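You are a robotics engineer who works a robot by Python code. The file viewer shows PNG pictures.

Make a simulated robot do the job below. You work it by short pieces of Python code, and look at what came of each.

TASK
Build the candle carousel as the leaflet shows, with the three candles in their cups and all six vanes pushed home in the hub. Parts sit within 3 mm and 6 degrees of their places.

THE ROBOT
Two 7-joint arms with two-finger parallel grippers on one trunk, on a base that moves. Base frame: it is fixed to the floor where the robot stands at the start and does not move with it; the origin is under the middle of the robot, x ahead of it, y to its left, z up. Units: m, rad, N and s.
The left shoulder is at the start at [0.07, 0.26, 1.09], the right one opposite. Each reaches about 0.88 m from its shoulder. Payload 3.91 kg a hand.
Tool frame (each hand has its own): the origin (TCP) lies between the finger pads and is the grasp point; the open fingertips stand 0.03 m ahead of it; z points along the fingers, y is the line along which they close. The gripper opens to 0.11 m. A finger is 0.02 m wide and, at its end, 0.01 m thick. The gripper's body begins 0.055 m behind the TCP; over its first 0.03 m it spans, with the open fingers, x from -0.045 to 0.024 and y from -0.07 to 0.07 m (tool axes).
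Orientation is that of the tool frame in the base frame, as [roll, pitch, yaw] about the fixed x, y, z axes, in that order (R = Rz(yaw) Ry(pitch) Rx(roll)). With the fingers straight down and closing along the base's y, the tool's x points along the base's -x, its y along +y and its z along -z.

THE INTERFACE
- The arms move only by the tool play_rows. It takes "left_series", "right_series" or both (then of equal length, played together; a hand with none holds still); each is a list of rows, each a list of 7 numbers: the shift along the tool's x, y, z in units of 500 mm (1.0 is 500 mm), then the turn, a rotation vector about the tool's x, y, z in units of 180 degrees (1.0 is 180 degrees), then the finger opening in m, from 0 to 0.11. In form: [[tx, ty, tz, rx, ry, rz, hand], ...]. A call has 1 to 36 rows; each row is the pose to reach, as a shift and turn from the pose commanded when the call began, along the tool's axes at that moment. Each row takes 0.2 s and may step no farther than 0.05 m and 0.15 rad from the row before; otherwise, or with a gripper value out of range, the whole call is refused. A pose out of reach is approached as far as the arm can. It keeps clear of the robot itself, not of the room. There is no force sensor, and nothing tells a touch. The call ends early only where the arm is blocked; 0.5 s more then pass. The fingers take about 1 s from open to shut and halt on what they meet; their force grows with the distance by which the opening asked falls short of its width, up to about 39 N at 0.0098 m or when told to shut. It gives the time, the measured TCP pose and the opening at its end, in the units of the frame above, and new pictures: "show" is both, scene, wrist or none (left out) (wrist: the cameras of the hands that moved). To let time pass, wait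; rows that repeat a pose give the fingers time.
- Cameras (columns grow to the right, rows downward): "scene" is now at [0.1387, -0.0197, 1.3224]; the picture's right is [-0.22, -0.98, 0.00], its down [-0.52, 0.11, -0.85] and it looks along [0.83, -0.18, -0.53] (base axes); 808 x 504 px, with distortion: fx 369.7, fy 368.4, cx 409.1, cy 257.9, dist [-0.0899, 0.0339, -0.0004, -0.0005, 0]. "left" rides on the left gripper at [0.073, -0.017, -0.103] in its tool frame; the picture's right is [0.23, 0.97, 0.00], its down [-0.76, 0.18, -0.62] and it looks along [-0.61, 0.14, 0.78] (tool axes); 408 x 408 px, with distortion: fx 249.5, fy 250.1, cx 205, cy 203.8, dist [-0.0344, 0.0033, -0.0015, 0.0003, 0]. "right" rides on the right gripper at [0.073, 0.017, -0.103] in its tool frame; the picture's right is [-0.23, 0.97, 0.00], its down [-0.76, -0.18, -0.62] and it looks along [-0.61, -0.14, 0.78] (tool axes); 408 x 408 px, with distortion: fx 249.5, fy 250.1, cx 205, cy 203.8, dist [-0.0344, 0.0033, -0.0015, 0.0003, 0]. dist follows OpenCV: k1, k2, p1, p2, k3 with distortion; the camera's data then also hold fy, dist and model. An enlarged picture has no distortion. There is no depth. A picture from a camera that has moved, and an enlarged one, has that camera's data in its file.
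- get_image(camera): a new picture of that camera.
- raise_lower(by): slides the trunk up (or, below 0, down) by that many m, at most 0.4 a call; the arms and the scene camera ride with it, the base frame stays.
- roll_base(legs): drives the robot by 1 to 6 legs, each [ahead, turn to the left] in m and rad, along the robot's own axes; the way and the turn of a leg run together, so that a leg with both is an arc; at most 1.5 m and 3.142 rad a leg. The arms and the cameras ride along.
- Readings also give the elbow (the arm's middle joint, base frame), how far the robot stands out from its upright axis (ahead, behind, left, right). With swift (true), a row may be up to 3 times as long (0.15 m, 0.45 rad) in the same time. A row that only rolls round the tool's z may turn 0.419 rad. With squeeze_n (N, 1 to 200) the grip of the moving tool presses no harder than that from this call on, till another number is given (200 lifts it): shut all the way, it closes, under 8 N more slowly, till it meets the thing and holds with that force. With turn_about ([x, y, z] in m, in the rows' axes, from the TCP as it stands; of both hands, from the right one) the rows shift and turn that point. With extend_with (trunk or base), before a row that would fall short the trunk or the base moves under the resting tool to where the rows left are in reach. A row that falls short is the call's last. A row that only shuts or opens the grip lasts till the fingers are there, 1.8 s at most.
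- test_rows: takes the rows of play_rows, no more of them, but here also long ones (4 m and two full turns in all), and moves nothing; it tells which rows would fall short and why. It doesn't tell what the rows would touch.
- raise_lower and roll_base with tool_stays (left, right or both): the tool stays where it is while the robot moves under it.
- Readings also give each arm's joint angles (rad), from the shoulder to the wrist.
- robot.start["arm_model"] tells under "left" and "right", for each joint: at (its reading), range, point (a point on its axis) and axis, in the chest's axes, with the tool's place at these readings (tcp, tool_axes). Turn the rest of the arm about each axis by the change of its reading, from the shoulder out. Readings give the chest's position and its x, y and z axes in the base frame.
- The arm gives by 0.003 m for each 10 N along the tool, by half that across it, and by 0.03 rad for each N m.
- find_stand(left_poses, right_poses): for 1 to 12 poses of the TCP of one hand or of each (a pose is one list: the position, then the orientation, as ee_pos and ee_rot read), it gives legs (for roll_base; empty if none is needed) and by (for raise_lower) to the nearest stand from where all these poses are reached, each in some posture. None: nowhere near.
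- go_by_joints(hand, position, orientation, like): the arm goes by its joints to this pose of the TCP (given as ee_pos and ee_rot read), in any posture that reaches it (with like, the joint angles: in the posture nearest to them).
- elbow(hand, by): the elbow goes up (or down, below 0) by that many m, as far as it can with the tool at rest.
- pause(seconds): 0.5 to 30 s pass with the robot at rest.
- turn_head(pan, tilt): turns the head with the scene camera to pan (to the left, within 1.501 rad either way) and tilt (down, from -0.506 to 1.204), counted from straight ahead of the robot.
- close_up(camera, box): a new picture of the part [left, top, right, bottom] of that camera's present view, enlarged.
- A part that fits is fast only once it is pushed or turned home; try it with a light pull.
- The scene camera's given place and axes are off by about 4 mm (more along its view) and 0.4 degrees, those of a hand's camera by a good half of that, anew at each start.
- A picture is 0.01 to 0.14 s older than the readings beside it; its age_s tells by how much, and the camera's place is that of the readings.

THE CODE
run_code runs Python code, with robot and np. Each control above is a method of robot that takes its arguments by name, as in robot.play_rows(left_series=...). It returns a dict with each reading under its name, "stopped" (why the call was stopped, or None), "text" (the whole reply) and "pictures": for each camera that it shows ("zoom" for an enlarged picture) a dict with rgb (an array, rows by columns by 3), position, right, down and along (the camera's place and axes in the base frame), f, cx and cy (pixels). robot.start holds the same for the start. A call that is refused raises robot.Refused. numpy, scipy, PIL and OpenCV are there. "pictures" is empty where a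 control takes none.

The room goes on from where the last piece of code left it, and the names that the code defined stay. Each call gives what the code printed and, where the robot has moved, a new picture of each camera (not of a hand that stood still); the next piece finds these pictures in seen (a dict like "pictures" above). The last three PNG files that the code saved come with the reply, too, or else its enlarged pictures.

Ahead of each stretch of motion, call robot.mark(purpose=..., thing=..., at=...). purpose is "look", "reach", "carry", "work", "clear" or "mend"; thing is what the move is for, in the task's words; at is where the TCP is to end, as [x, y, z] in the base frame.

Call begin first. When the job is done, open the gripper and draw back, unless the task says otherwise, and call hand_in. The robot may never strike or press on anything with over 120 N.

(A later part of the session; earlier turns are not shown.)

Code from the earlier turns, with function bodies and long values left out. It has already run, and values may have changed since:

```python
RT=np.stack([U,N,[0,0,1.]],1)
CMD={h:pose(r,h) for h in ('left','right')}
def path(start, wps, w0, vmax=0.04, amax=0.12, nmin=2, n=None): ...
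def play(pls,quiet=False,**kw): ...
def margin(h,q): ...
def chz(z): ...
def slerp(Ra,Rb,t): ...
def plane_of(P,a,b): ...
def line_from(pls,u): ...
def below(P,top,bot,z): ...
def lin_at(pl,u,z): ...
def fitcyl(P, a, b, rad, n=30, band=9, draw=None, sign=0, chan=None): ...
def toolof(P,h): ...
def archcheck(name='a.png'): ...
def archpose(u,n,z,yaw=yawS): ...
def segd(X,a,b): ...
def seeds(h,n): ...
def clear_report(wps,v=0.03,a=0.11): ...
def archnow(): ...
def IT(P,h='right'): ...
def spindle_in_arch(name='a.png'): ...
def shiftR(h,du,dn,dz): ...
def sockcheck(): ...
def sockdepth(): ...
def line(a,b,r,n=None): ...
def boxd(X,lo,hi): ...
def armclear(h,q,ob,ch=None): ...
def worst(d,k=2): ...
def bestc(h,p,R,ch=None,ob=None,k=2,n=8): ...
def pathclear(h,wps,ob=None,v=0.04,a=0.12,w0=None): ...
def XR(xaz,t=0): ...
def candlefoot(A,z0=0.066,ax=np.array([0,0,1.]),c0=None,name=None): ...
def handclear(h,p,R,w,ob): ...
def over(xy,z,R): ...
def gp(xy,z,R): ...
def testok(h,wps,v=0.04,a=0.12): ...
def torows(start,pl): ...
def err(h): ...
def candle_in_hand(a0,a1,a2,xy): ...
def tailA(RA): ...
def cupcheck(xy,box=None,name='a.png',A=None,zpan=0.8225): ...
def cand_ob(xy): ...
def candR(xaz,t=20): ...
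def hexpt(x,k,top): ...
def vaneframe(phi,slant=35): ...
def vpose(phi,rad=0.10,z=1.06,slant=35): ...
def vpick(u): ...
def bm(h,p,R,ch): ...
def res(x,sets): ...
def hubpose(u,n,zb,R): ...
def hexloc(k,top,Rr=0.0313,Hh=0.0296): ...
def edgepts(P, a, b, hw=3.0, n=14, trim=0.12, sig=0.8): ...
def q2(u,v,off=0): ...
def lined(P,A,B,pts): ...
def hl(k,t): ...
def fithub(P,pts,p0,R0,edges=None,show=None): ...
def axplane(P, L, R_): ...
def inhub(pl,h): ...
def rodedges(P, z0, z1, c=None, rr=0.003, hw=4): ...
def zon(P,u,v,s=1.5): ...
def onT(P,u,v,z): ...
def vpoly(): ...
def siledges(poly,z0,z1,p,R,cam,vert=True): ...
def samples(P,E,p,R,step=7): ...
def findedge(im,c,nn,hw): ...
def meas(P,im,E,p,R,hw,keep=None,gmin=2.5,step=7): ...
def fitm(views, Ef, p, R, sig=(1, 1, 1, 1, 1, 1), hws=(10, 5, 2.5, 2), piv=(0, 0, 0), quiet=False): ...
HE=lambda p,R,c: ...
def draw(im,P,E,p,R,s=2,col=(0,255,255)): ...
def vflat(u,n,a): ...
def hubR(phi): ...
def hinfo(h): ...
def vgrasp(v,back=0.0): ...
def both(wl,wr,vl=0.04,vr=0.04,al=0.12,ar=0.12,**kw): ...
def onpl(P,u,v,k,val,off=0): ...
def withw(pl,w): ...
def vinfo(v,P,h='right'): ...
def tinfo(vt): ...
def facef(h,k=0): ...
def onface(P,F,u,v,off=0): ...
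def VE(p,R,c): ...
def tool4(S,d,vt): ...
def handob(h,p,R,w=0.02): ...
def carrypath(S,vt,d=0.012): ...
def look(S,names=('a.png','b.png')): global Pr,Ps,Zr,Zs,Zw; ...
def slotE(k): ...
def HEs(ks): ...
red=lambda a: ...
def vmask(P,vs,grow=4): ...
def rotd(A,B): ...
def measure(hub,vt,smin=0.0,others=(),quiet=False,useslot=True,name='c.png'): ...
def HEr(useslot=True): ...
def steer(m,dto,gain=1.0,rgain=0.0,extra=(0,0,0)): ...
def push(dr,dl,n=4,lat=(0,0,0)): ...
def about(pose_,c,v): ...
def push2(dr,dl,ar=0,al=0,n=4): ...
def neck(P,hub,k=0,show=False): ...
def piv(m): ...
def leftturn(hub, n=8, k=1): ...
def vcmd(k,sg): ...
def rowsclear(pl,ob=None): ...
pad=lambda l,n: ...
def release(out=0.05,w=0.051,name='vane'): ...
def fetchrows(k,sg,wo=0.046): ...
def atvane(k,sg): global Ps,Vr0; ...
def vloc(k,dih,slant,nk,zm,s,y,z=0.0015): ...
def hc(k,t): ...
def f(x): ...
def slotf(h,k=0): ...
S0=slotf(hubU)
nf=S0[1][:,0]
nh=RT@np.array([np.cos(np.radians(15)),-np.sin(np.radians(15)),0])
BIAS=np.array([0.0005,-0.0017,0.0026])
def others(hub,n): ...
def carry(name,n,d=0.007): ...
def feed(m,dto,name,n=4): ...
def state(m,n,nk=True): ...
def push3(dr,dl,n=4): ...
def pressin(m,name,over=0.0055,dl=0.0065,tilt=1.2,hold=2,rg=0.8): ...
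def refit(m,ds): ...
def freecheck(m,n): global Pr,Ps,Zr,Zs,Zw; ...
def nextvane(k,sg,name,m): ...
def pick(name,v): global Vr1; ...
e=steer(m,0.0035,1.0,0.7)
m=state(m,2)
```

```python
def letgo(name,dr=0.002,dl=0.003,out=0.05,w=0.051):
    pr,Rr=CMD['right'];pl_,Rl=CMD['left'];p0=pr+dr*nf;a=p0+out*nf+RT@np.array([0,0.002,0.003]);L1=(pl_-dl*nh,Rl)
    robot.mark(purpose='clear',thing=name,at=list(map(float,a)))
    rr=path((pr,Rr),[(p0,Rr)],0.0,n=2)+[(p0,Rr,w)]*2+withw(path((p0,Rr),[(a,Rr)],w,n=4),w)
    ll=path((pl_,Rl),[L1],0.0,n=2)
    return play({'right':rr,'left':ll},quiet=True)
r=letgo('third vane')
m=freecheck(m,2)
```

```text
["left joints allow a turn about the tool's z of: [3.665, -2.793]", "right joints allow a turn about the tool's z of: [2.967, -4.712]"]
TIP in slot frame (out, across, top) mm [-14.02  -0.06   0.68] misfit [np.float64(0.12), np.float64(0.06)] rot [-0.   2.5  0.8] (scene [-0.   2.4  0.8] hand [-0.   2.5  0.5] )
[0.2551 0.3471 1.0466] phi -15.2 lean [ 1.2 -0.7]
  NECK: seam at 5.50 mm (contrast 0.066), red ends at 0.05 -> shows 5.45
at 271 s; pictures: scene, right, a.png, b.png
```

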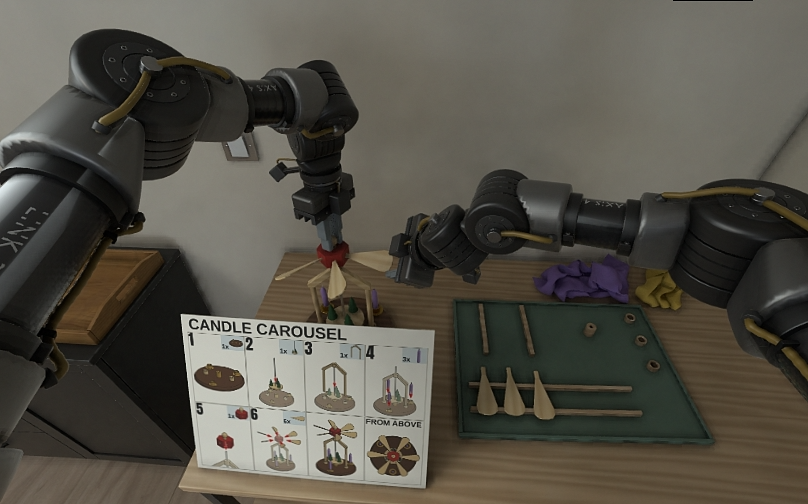

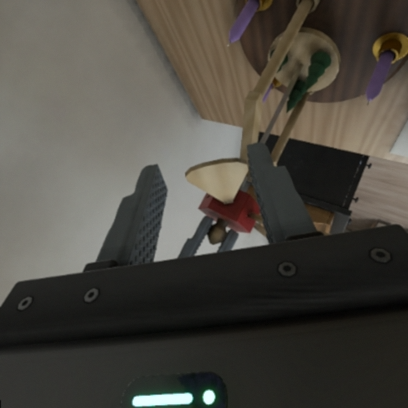

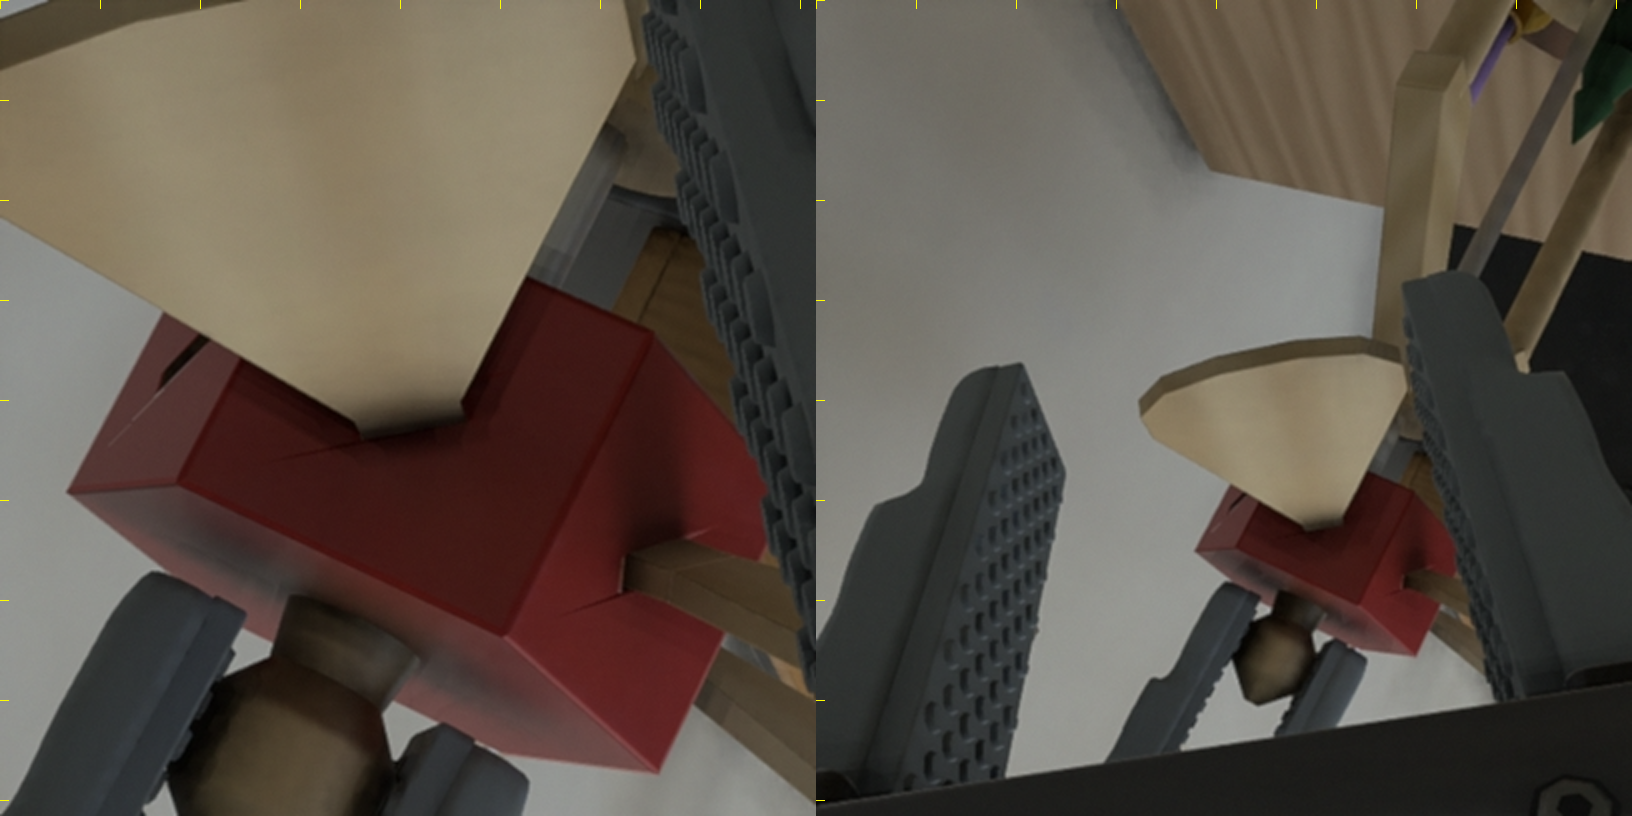

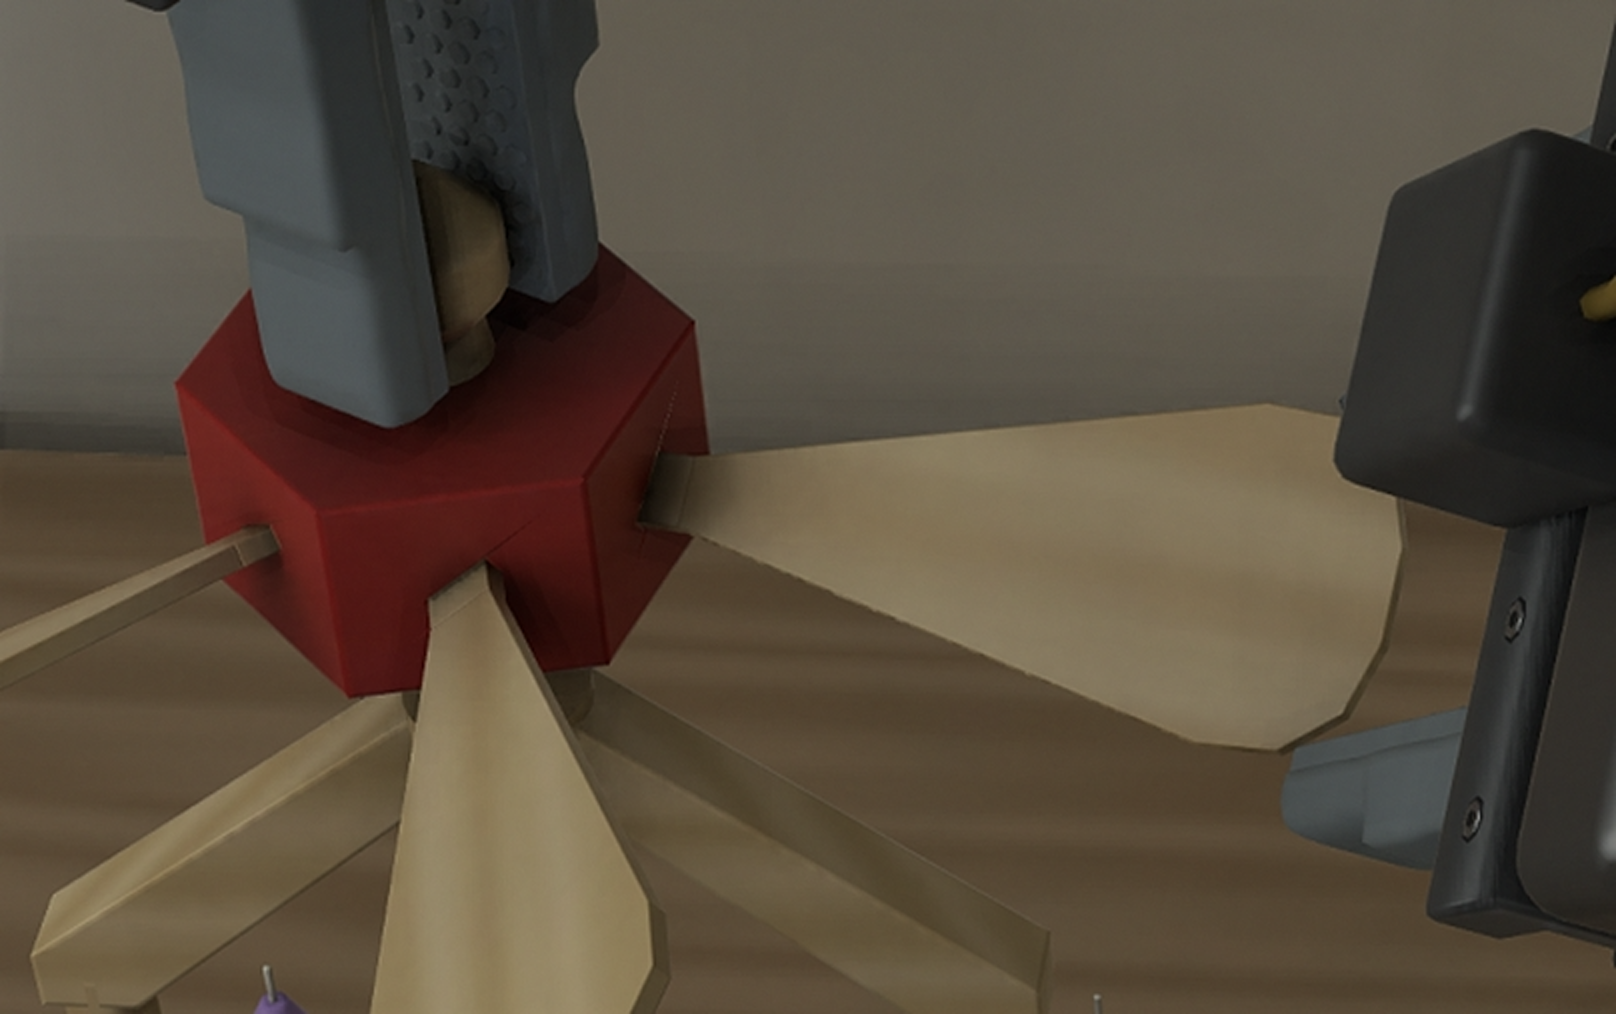

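```python
v,hub=nextvane(4,0.082,'fourth vane',m)
```

```text
clear: [('leaflet/body', 41, 6), ('arch/fing', 113, 0), ('spindle/fing', 127, 0)] of 19
every row is in reach
["left joints allow a turn about the tool's z of: [2.443, -3.84]", "right joints allow a turn about the tool's z of: [3.316, -5.585]"]
right t=275.3 tcp [0.6862 0.1583 0.8407] err mm [ 2.3 -0.4 -1.7] deg [-0.01 -0.16  0.03] w 0.0462 q [ 1.09  0.67 -1.9   1.84 -0.31 -1.01  2.03] chest z 1.3089 stopped None
left t=275.3 tcp [0.2584 0.3465 1.1101] err mm [ 0.4 -0.1  0. ] deg [0.2  0.16 0.11] w 0.0185 q [ 1.92  0.15 -2.36  0.97 -1.18  0.69 -0.61] chest z 1.3089 stopped None
  fit n=60 inl=58 mad=0.13 moved [-0.9 -0.9 -0.7] [-0.1  0.3 -0.3]
  in hand: s=82.3 y=0.9 z=15.5 tip [-53.3   0.5  68. ] rot [-0.1  0.3 -0.3]
  fit n=66 inl=66 mad=0.07 moved [-0.1 -0.  -0.6] [ 0.  -0.6  0. ]
[0.2561 0.3473 1.0461] phi -15.0 lean [ 0.4 -0.8]
at 275 s; pictures: scene, right, left
```

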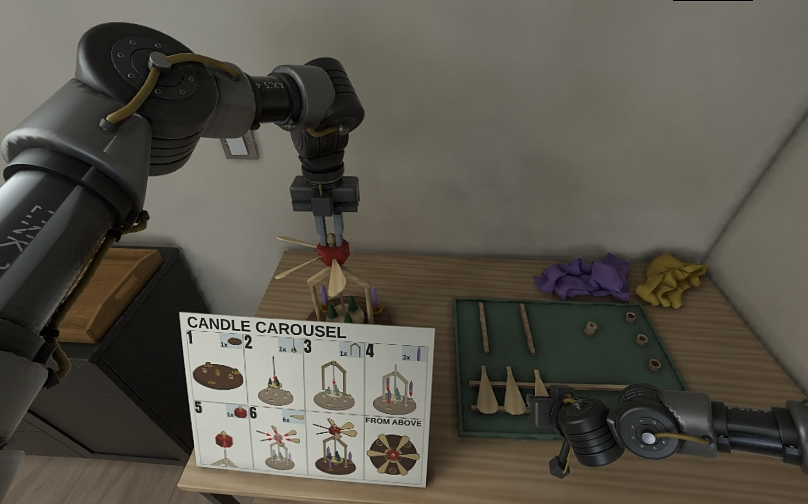

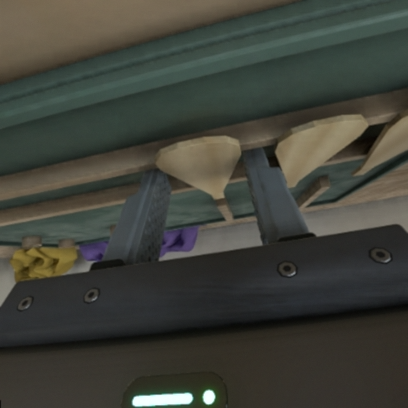

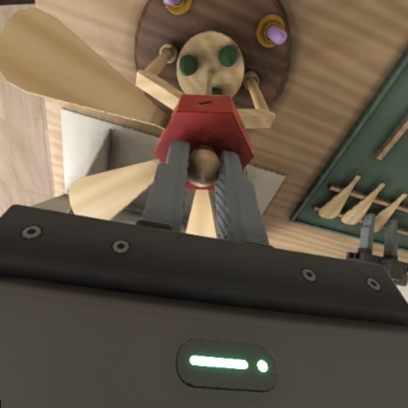

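```python
vt=pick('fourth vane',v)
```

```text
["right joints allow a turn about the tool's z of: [3.316, -5.585]"]
right t=278.0 tcp [0.6854 0.1602 0.8811] err mm [ 1.5  1.5 -1.3] deg [-0.01 -0.11  0.07] w 0.0368 q [ 1.13  0.7  -1.81  1.94 -0.55 -1.04  2.18] chest z 1.3108 stopped None
  fit n=61 inl=55 mad=0.16 moved [-0.  -0.1 -0.1] [ 0.7 -0.1  0.1]
  in hand: s=82.2 y=0.1 z=15.6 tip [-53.2  -0.2  68.2] rot [ 0.6  0.2 -0.2]
at 278 s; pictures: scene, right, a.png
```

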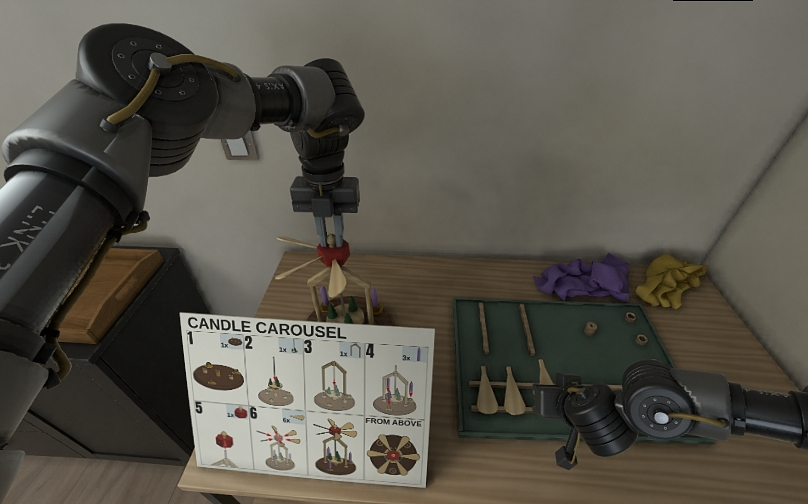

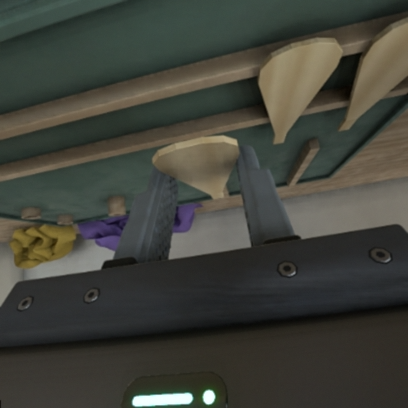

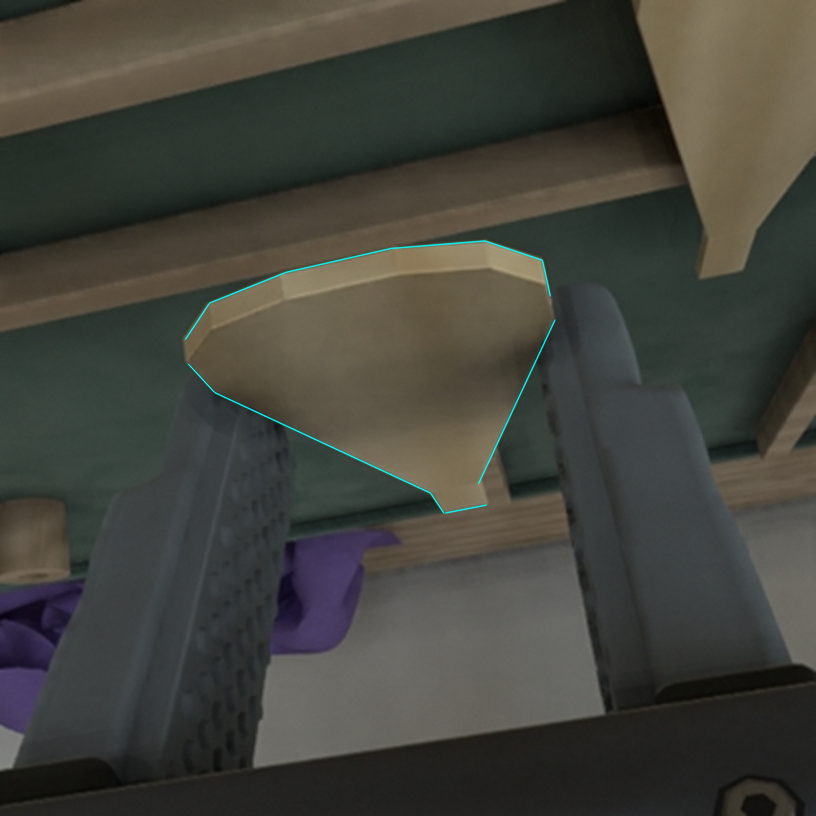

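```python
print(BIAS);BIAS=BIAS+np.array([0,0.0013,-0.0007])
m=carry('fourth vane',3,d=0.006)
```

```text
[ 0.0005 -0.0017  0.0026]
["right joints allow a turn about the tool's z of: [2.967, -4.712]"]
right t=281.7 tcp [0.366  0.3082 1.0862] err mm [ 1.   2.1 -1.6] deg [0.03 0.35 0.11] w 0.0368 q [ 1.63  0.01 -1.8   1.38 -0.68 -0.34  1.19] chest z 1.3091 stopped None
TIP in slot frame (out, across, top) mm [4.5  2.33 0.97] misfit [np.float64(0.0), np.float64(0.0)] rot [-0.5 -0.3  0.9] (scene [-0.7 -0.3  0.9] hand [-0.5 -0.2  0.4] )
  in hand: s=82.1 y=0.1 z=15.6 tip [-53.1  -0.1  68. ] rot [ 0.5  0.3 -0.1]
[0.2566 0.3474 1.0465] phi -15.0 lean [ 0.5 -0.8]
at 282 s; pictures: scene, right, a.png, b.png
```

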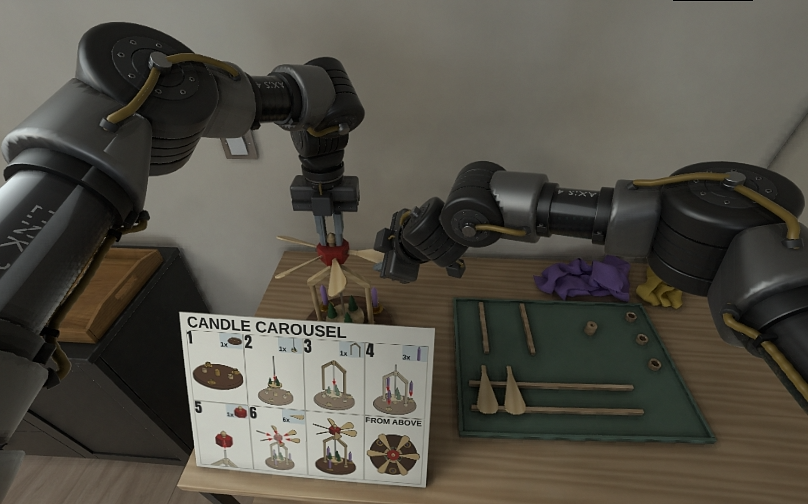

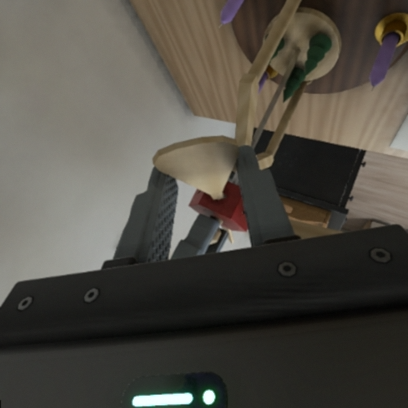

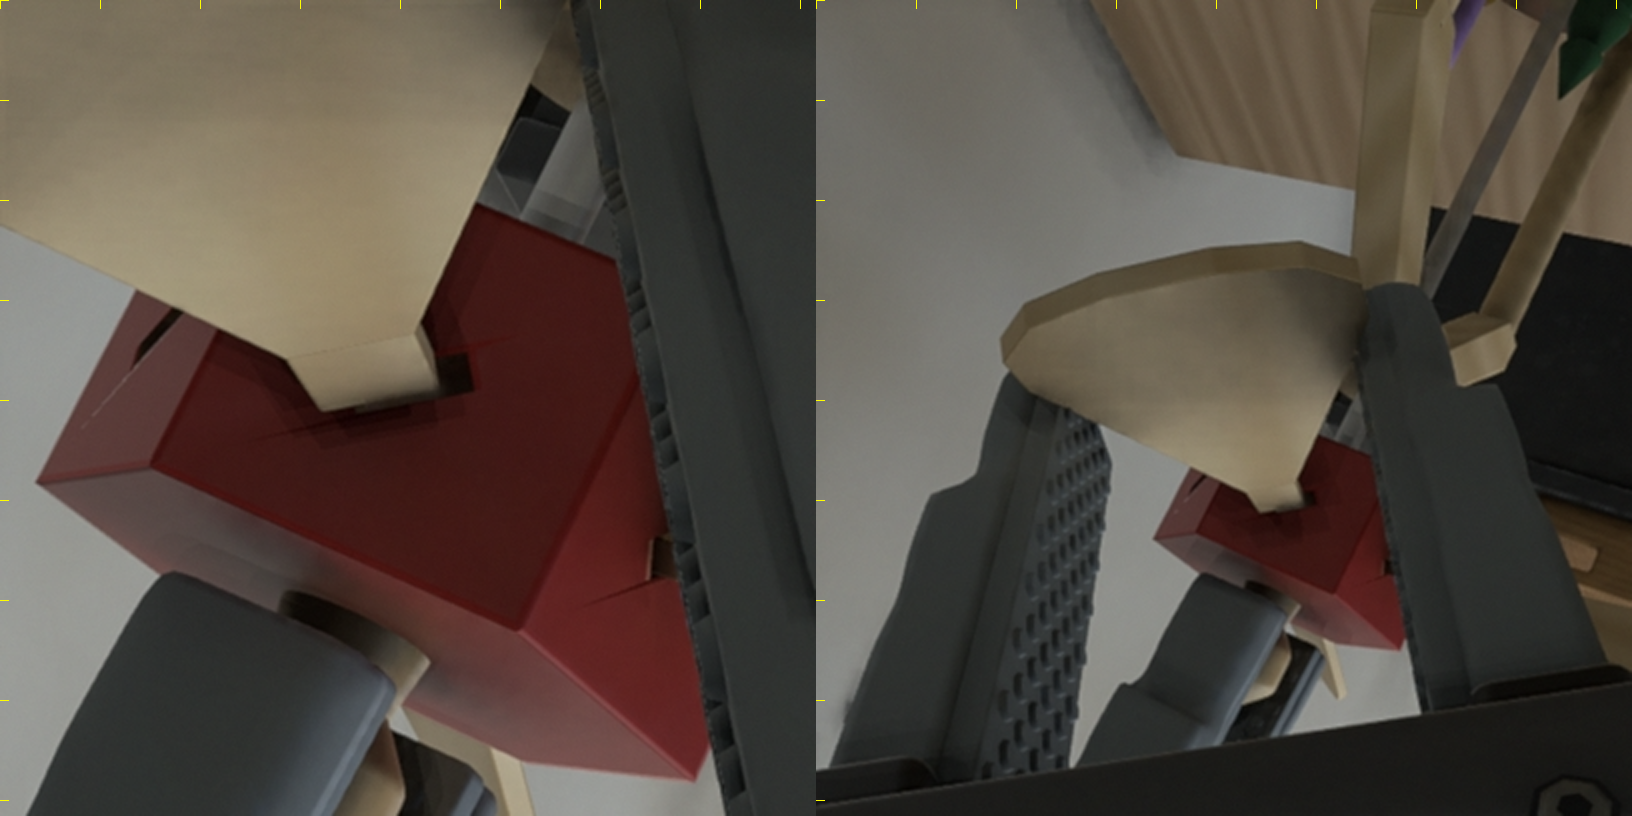

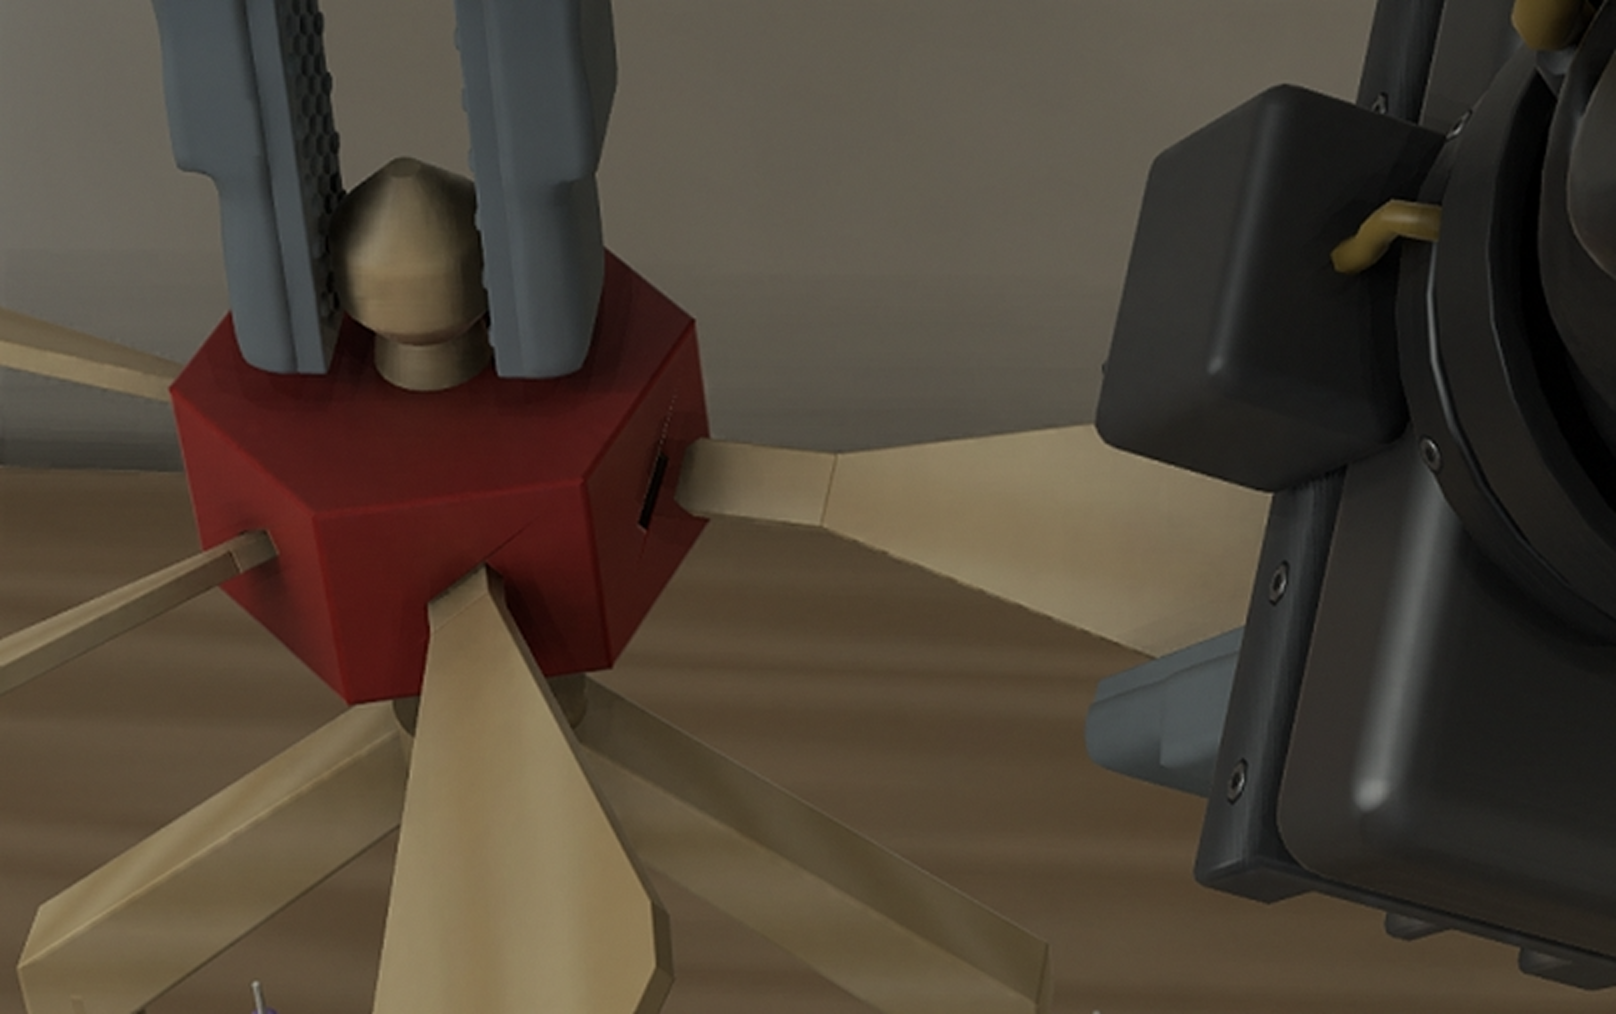

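```python
e=steer(m,0.002,0.9,0.7)
robot.mark(purpose='carry',thing='fourth vane',at=list(map(float,e[0])))
r=play({'right':path(CMD['right'],[e],0.0,n=2)})
look(S0); m=measure(m['hub'],m['vt'],others=others(m['hub'],3),quiet=True);tinfo(m['vt']);print(hinfo(m['hub']))
```

```text
["right joints allow a turn about the tool's z of: [3.142, -4.712]"]
right t=282.6 tcp [0.3633 0.306  1.0845] err mm [ 1.   1.2 -0.3] deg [-0.02 -0.14  0.03] w 0.0368 q [ 1.62  0.   -1.8   1.39 -0.68 -0.37  1.2 ] chest z 1.3091 stopped None
TIP in slot frame (out, across, top) mm [ 3.02 -1.13 -0.88] misfit [np.float64(0.12), np.float64(0.06)] rot [-0.1 -0.5  0.3] (scene [-0.2 -0.5  0.3] hand [-0.1 -0.5 -0.2] )
  in hand: s=82.1 y=0.0 z=15.6 tip [-53.1  -0.1  68. ] rot [ 0.6  0.3 -0.1]
[0.2561 0.3473 1.0465] phi -15.0 lean [ 0.5 -0.8]
at 283 s; pictures: scene, right, a.png, b.png
```

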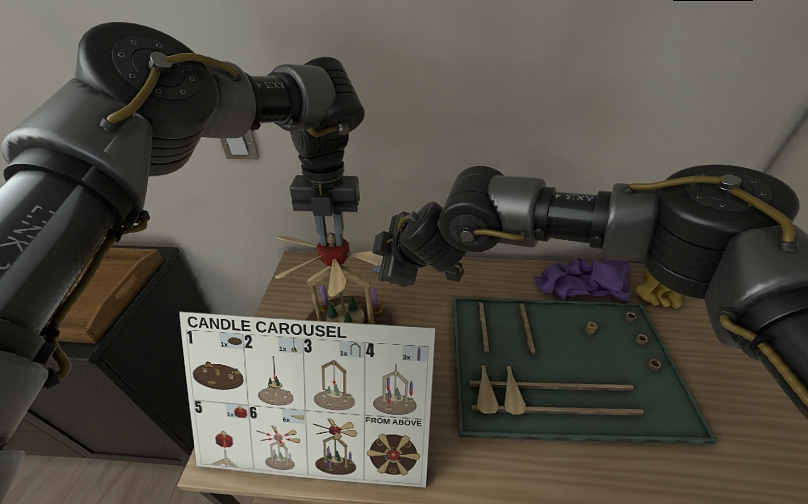

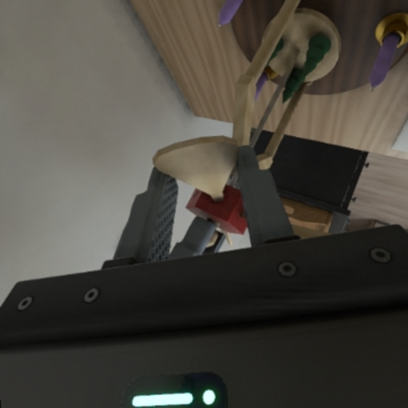

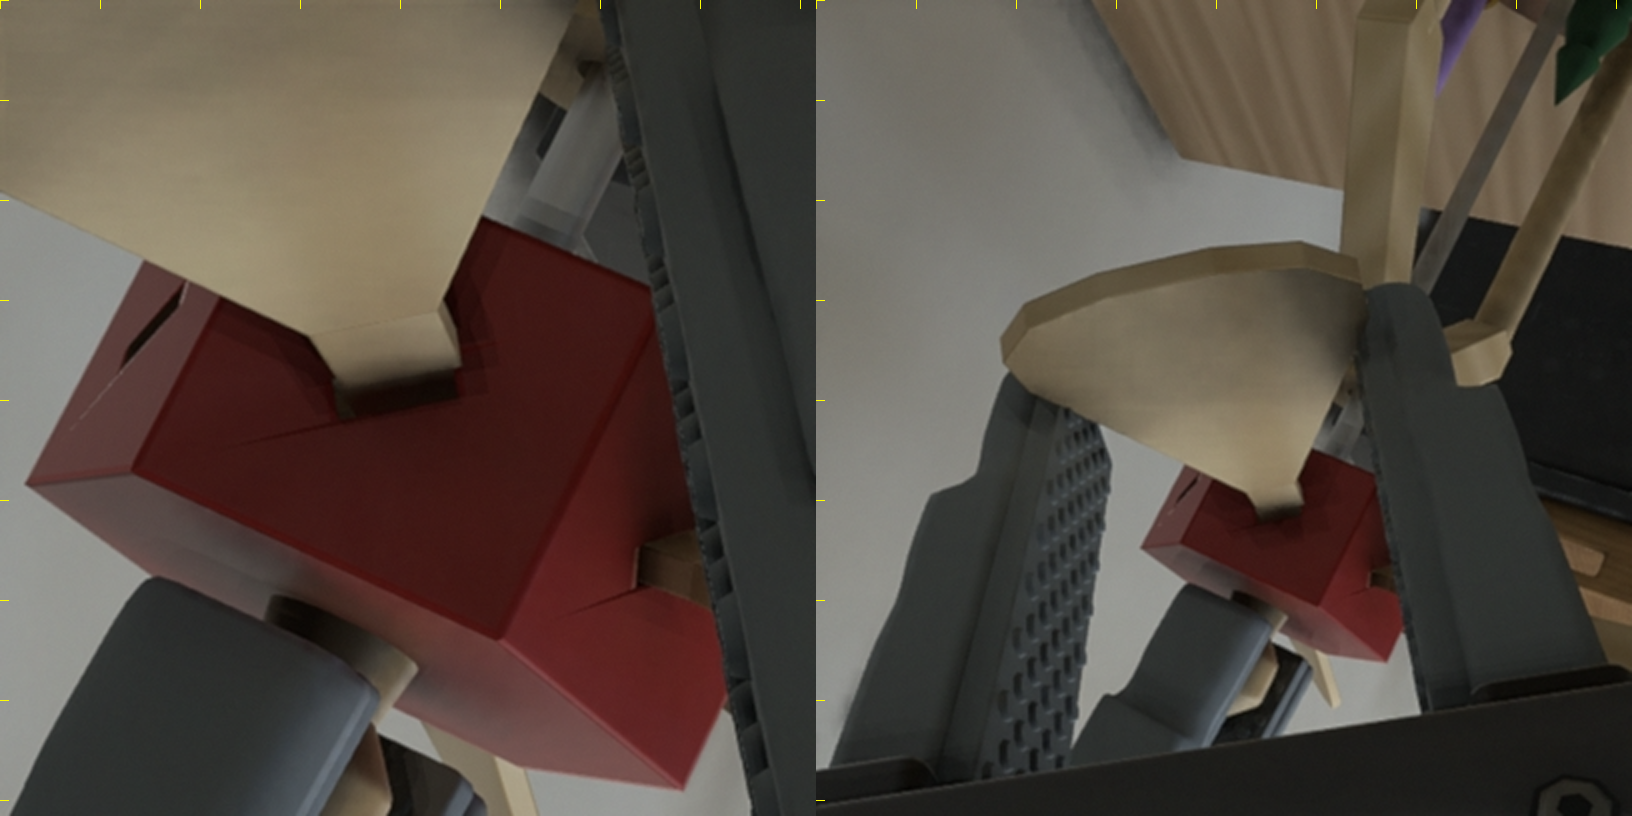

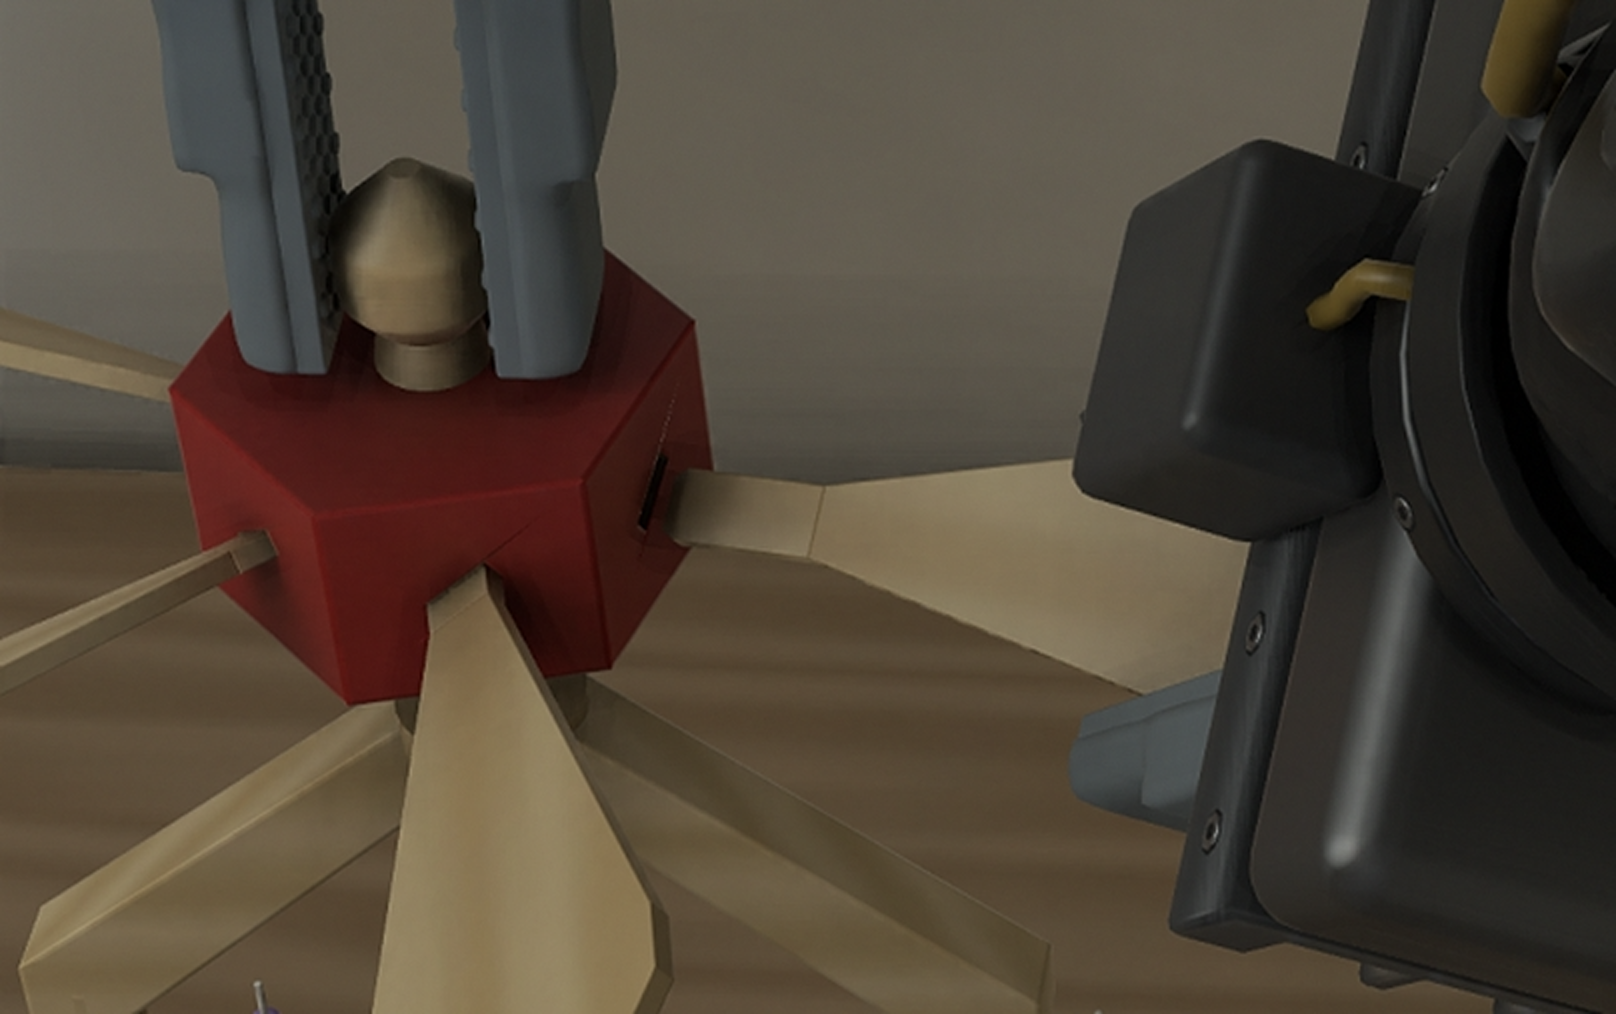

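```python
def feed(m,dto,name,n=4,g=1.0):
    e1=steer(m,0.0015,g);e2=steer(m,dto,g)
    robot.mark(purpose='work',thing=name,at=list(map(float,steer(m,-0.015,g)[0])))
    return play({'right':[(*e1,0.0)]+path(e1,[e2],0.0,n=n)})
r=feed(m,-0.008,'fourth vane',g=0.7)
m=state(m,3)
```

```text
["right joints allow a turn about the tool's z of: [3.142, -4.712]"]
right t=283.9 tcp [0.3529 0.3094 1.0859] err mm [1.1 1.4 1.2] deg [-0.02 -0.14  0.03] w 0.0368 q [ 1.62 -0.03 -1.8   1.35 -0.68 -0.36  1.19] chest z 1.3091 stopped None
TIP in slot frame (out, across, top) mm [-7.77  0.2   0.28] misfit [np.float64(0.1), np.float64(0.05)] rot [-0.1 -0.5  0.2] (scene [-0.2 -0.5  0.2] hand [-0.1 -0.4 -0.2] )
  in hand: s=82.1 y=0.0 z=15.6 tip [-53.2  -0.1  68.1] rot [ 0.5  0.3 -0.1]
[0.2563 0.3474 1.0465] phi -14.9 lean [ 0.6 -0.8]
  NECK: seam at 11.45 mm (contrast 0.109), red ends at -0.00 -> shows 11.45
at 284 s; pictures: scene, right, a.png, b.png
```

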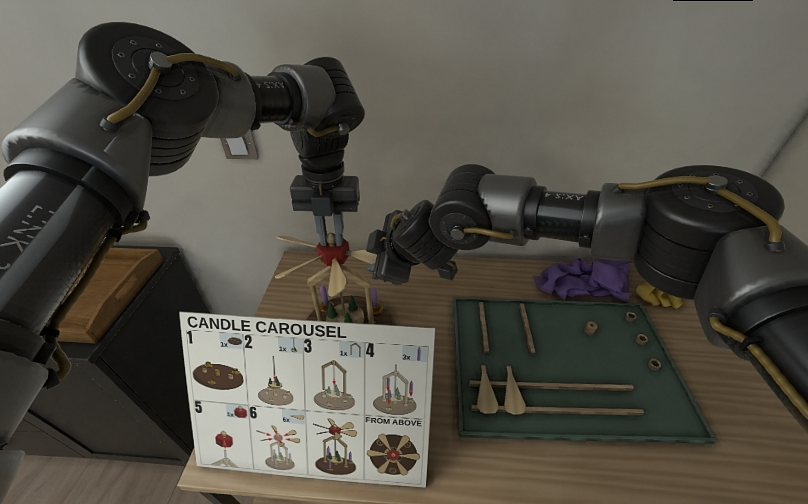

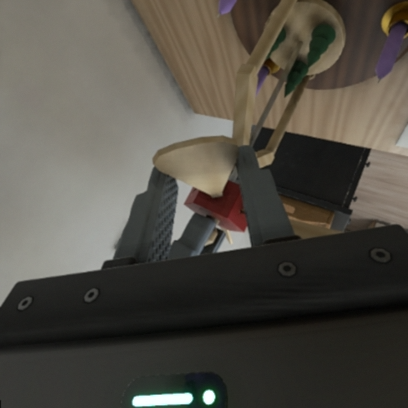

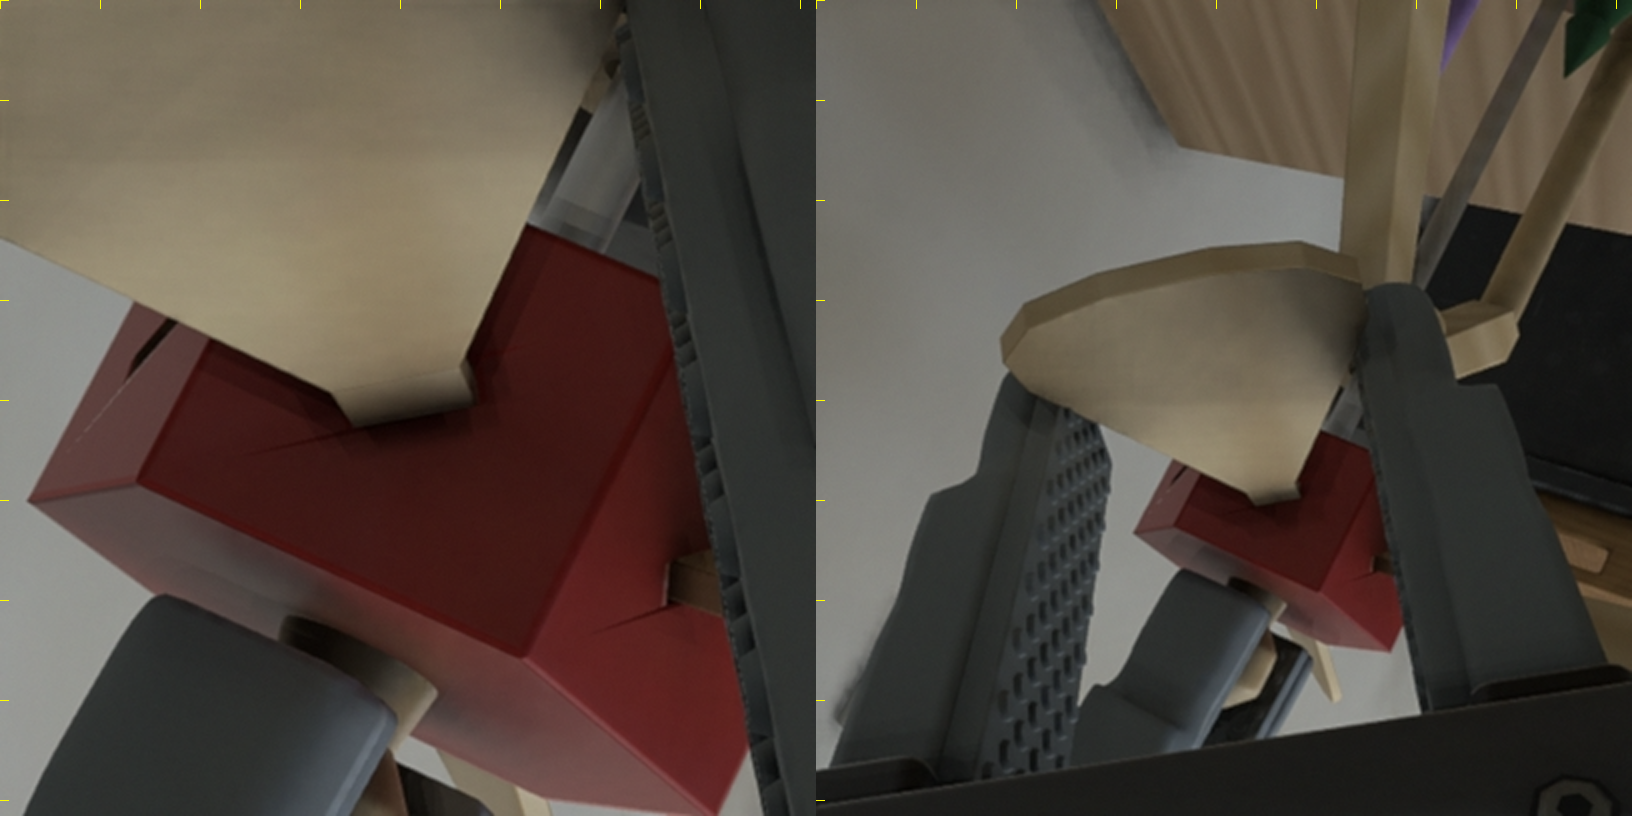

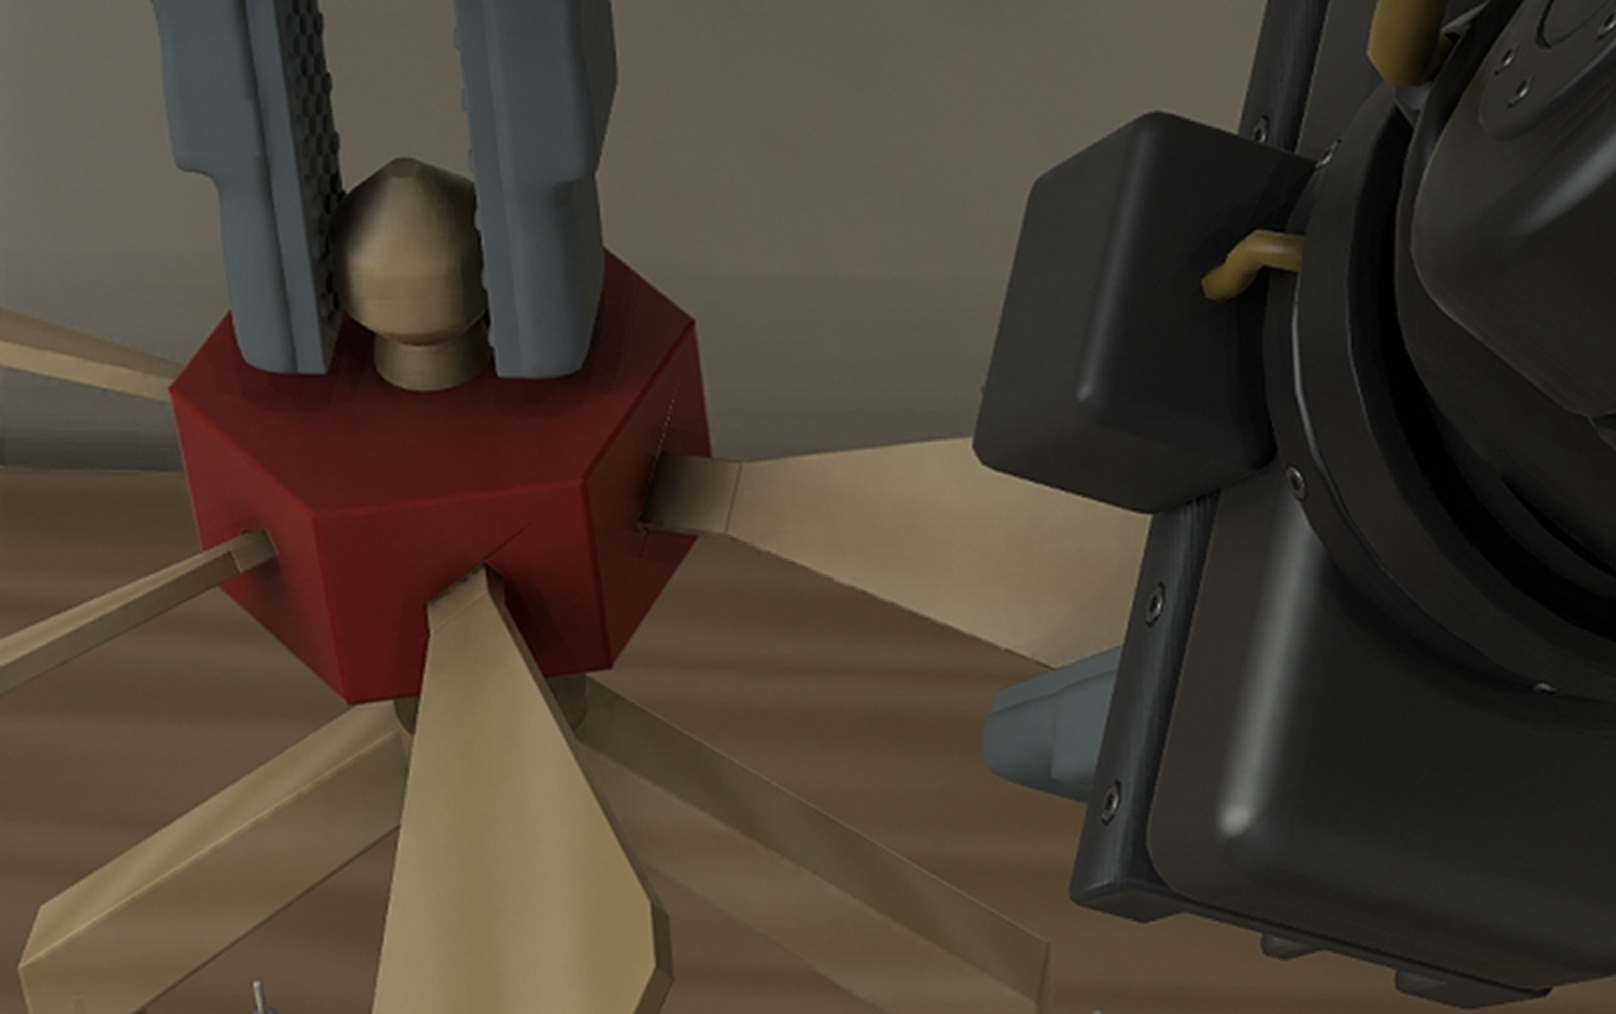

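```python
def home(m,name,over=0.0047,dl=0.003):
    pr,Rr=CMD['right'];pl_,Rl=CMD['left'];d=m['neck']-0.005
    robot.mark(purpose='work',thing=name,at=list(map(float,pr-d*nf)))
    n1=2 if d>0.004 else 1
    a=path((pr,Rr),[(pr-d*nf,Rr)],0.0,n=n1);b=path((pr-d*nf,Rr),[(pr-(d+over)*nf,Rr)],0.0,n=2)
    return play({'right':a+b,'left':[(pl_,Rl,0.0)]*len(a)+path((pl_,Rl),[(pl_+dl*nh,Rl)],0.0,n=2)})
r=home(m,'fourth vane')
m=state(m,3)
```

```text
["left joints allow a turn about the tool's z of: [2.443, -3.84]", "right joints allow a turn about the tool's z of: [3.142, -4.712]"]
right t=285.0 tcp [0.3456 0.3126 1.0819] err mm [ 4.6  1.8 -1.7] deg [-0.11 -0.56 -0.13] w 0.0368 q [ 1.62 -0.06 -1.79  1.31 -0.69 -0.35  1.18] chest z 1.3091 stopped None
left t=285.0 tcp [0.2588 0.3471 1.1088] err mm [-2.2  1.3 -1.3] deg [0.52 0.75 0.38] w 0.0185 q [ 1.92  0.14 -2.36  0.97 -1.19  0.68 -0.61] chest z 1.3091 stopped None
TIP in slot frame (out, across, top) mm [-14.1    0.05   0.42] misfit [np.float64(0.1), np.float64(0.05)] rot [-0.3 -0.5  0.7] (scene [-0.4 -0.6  0.7] hand [-0.3 -0.4  0.4] )
  in hand: s=82.1 y=0.0 z=15.7 tip [-54.2  -0.   66.9] rot [ 0.6  1.4 -0. ]
[0.2548 0.3478 1.0466] phi -14.9 lean [ 1.4 -1.1]
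  NECK: seam at 4.95 mm (contrast 0.052), red ends at 0.05 -> shows 4.90
at 285 s; pictures: scene, right, a.png, b.png
```

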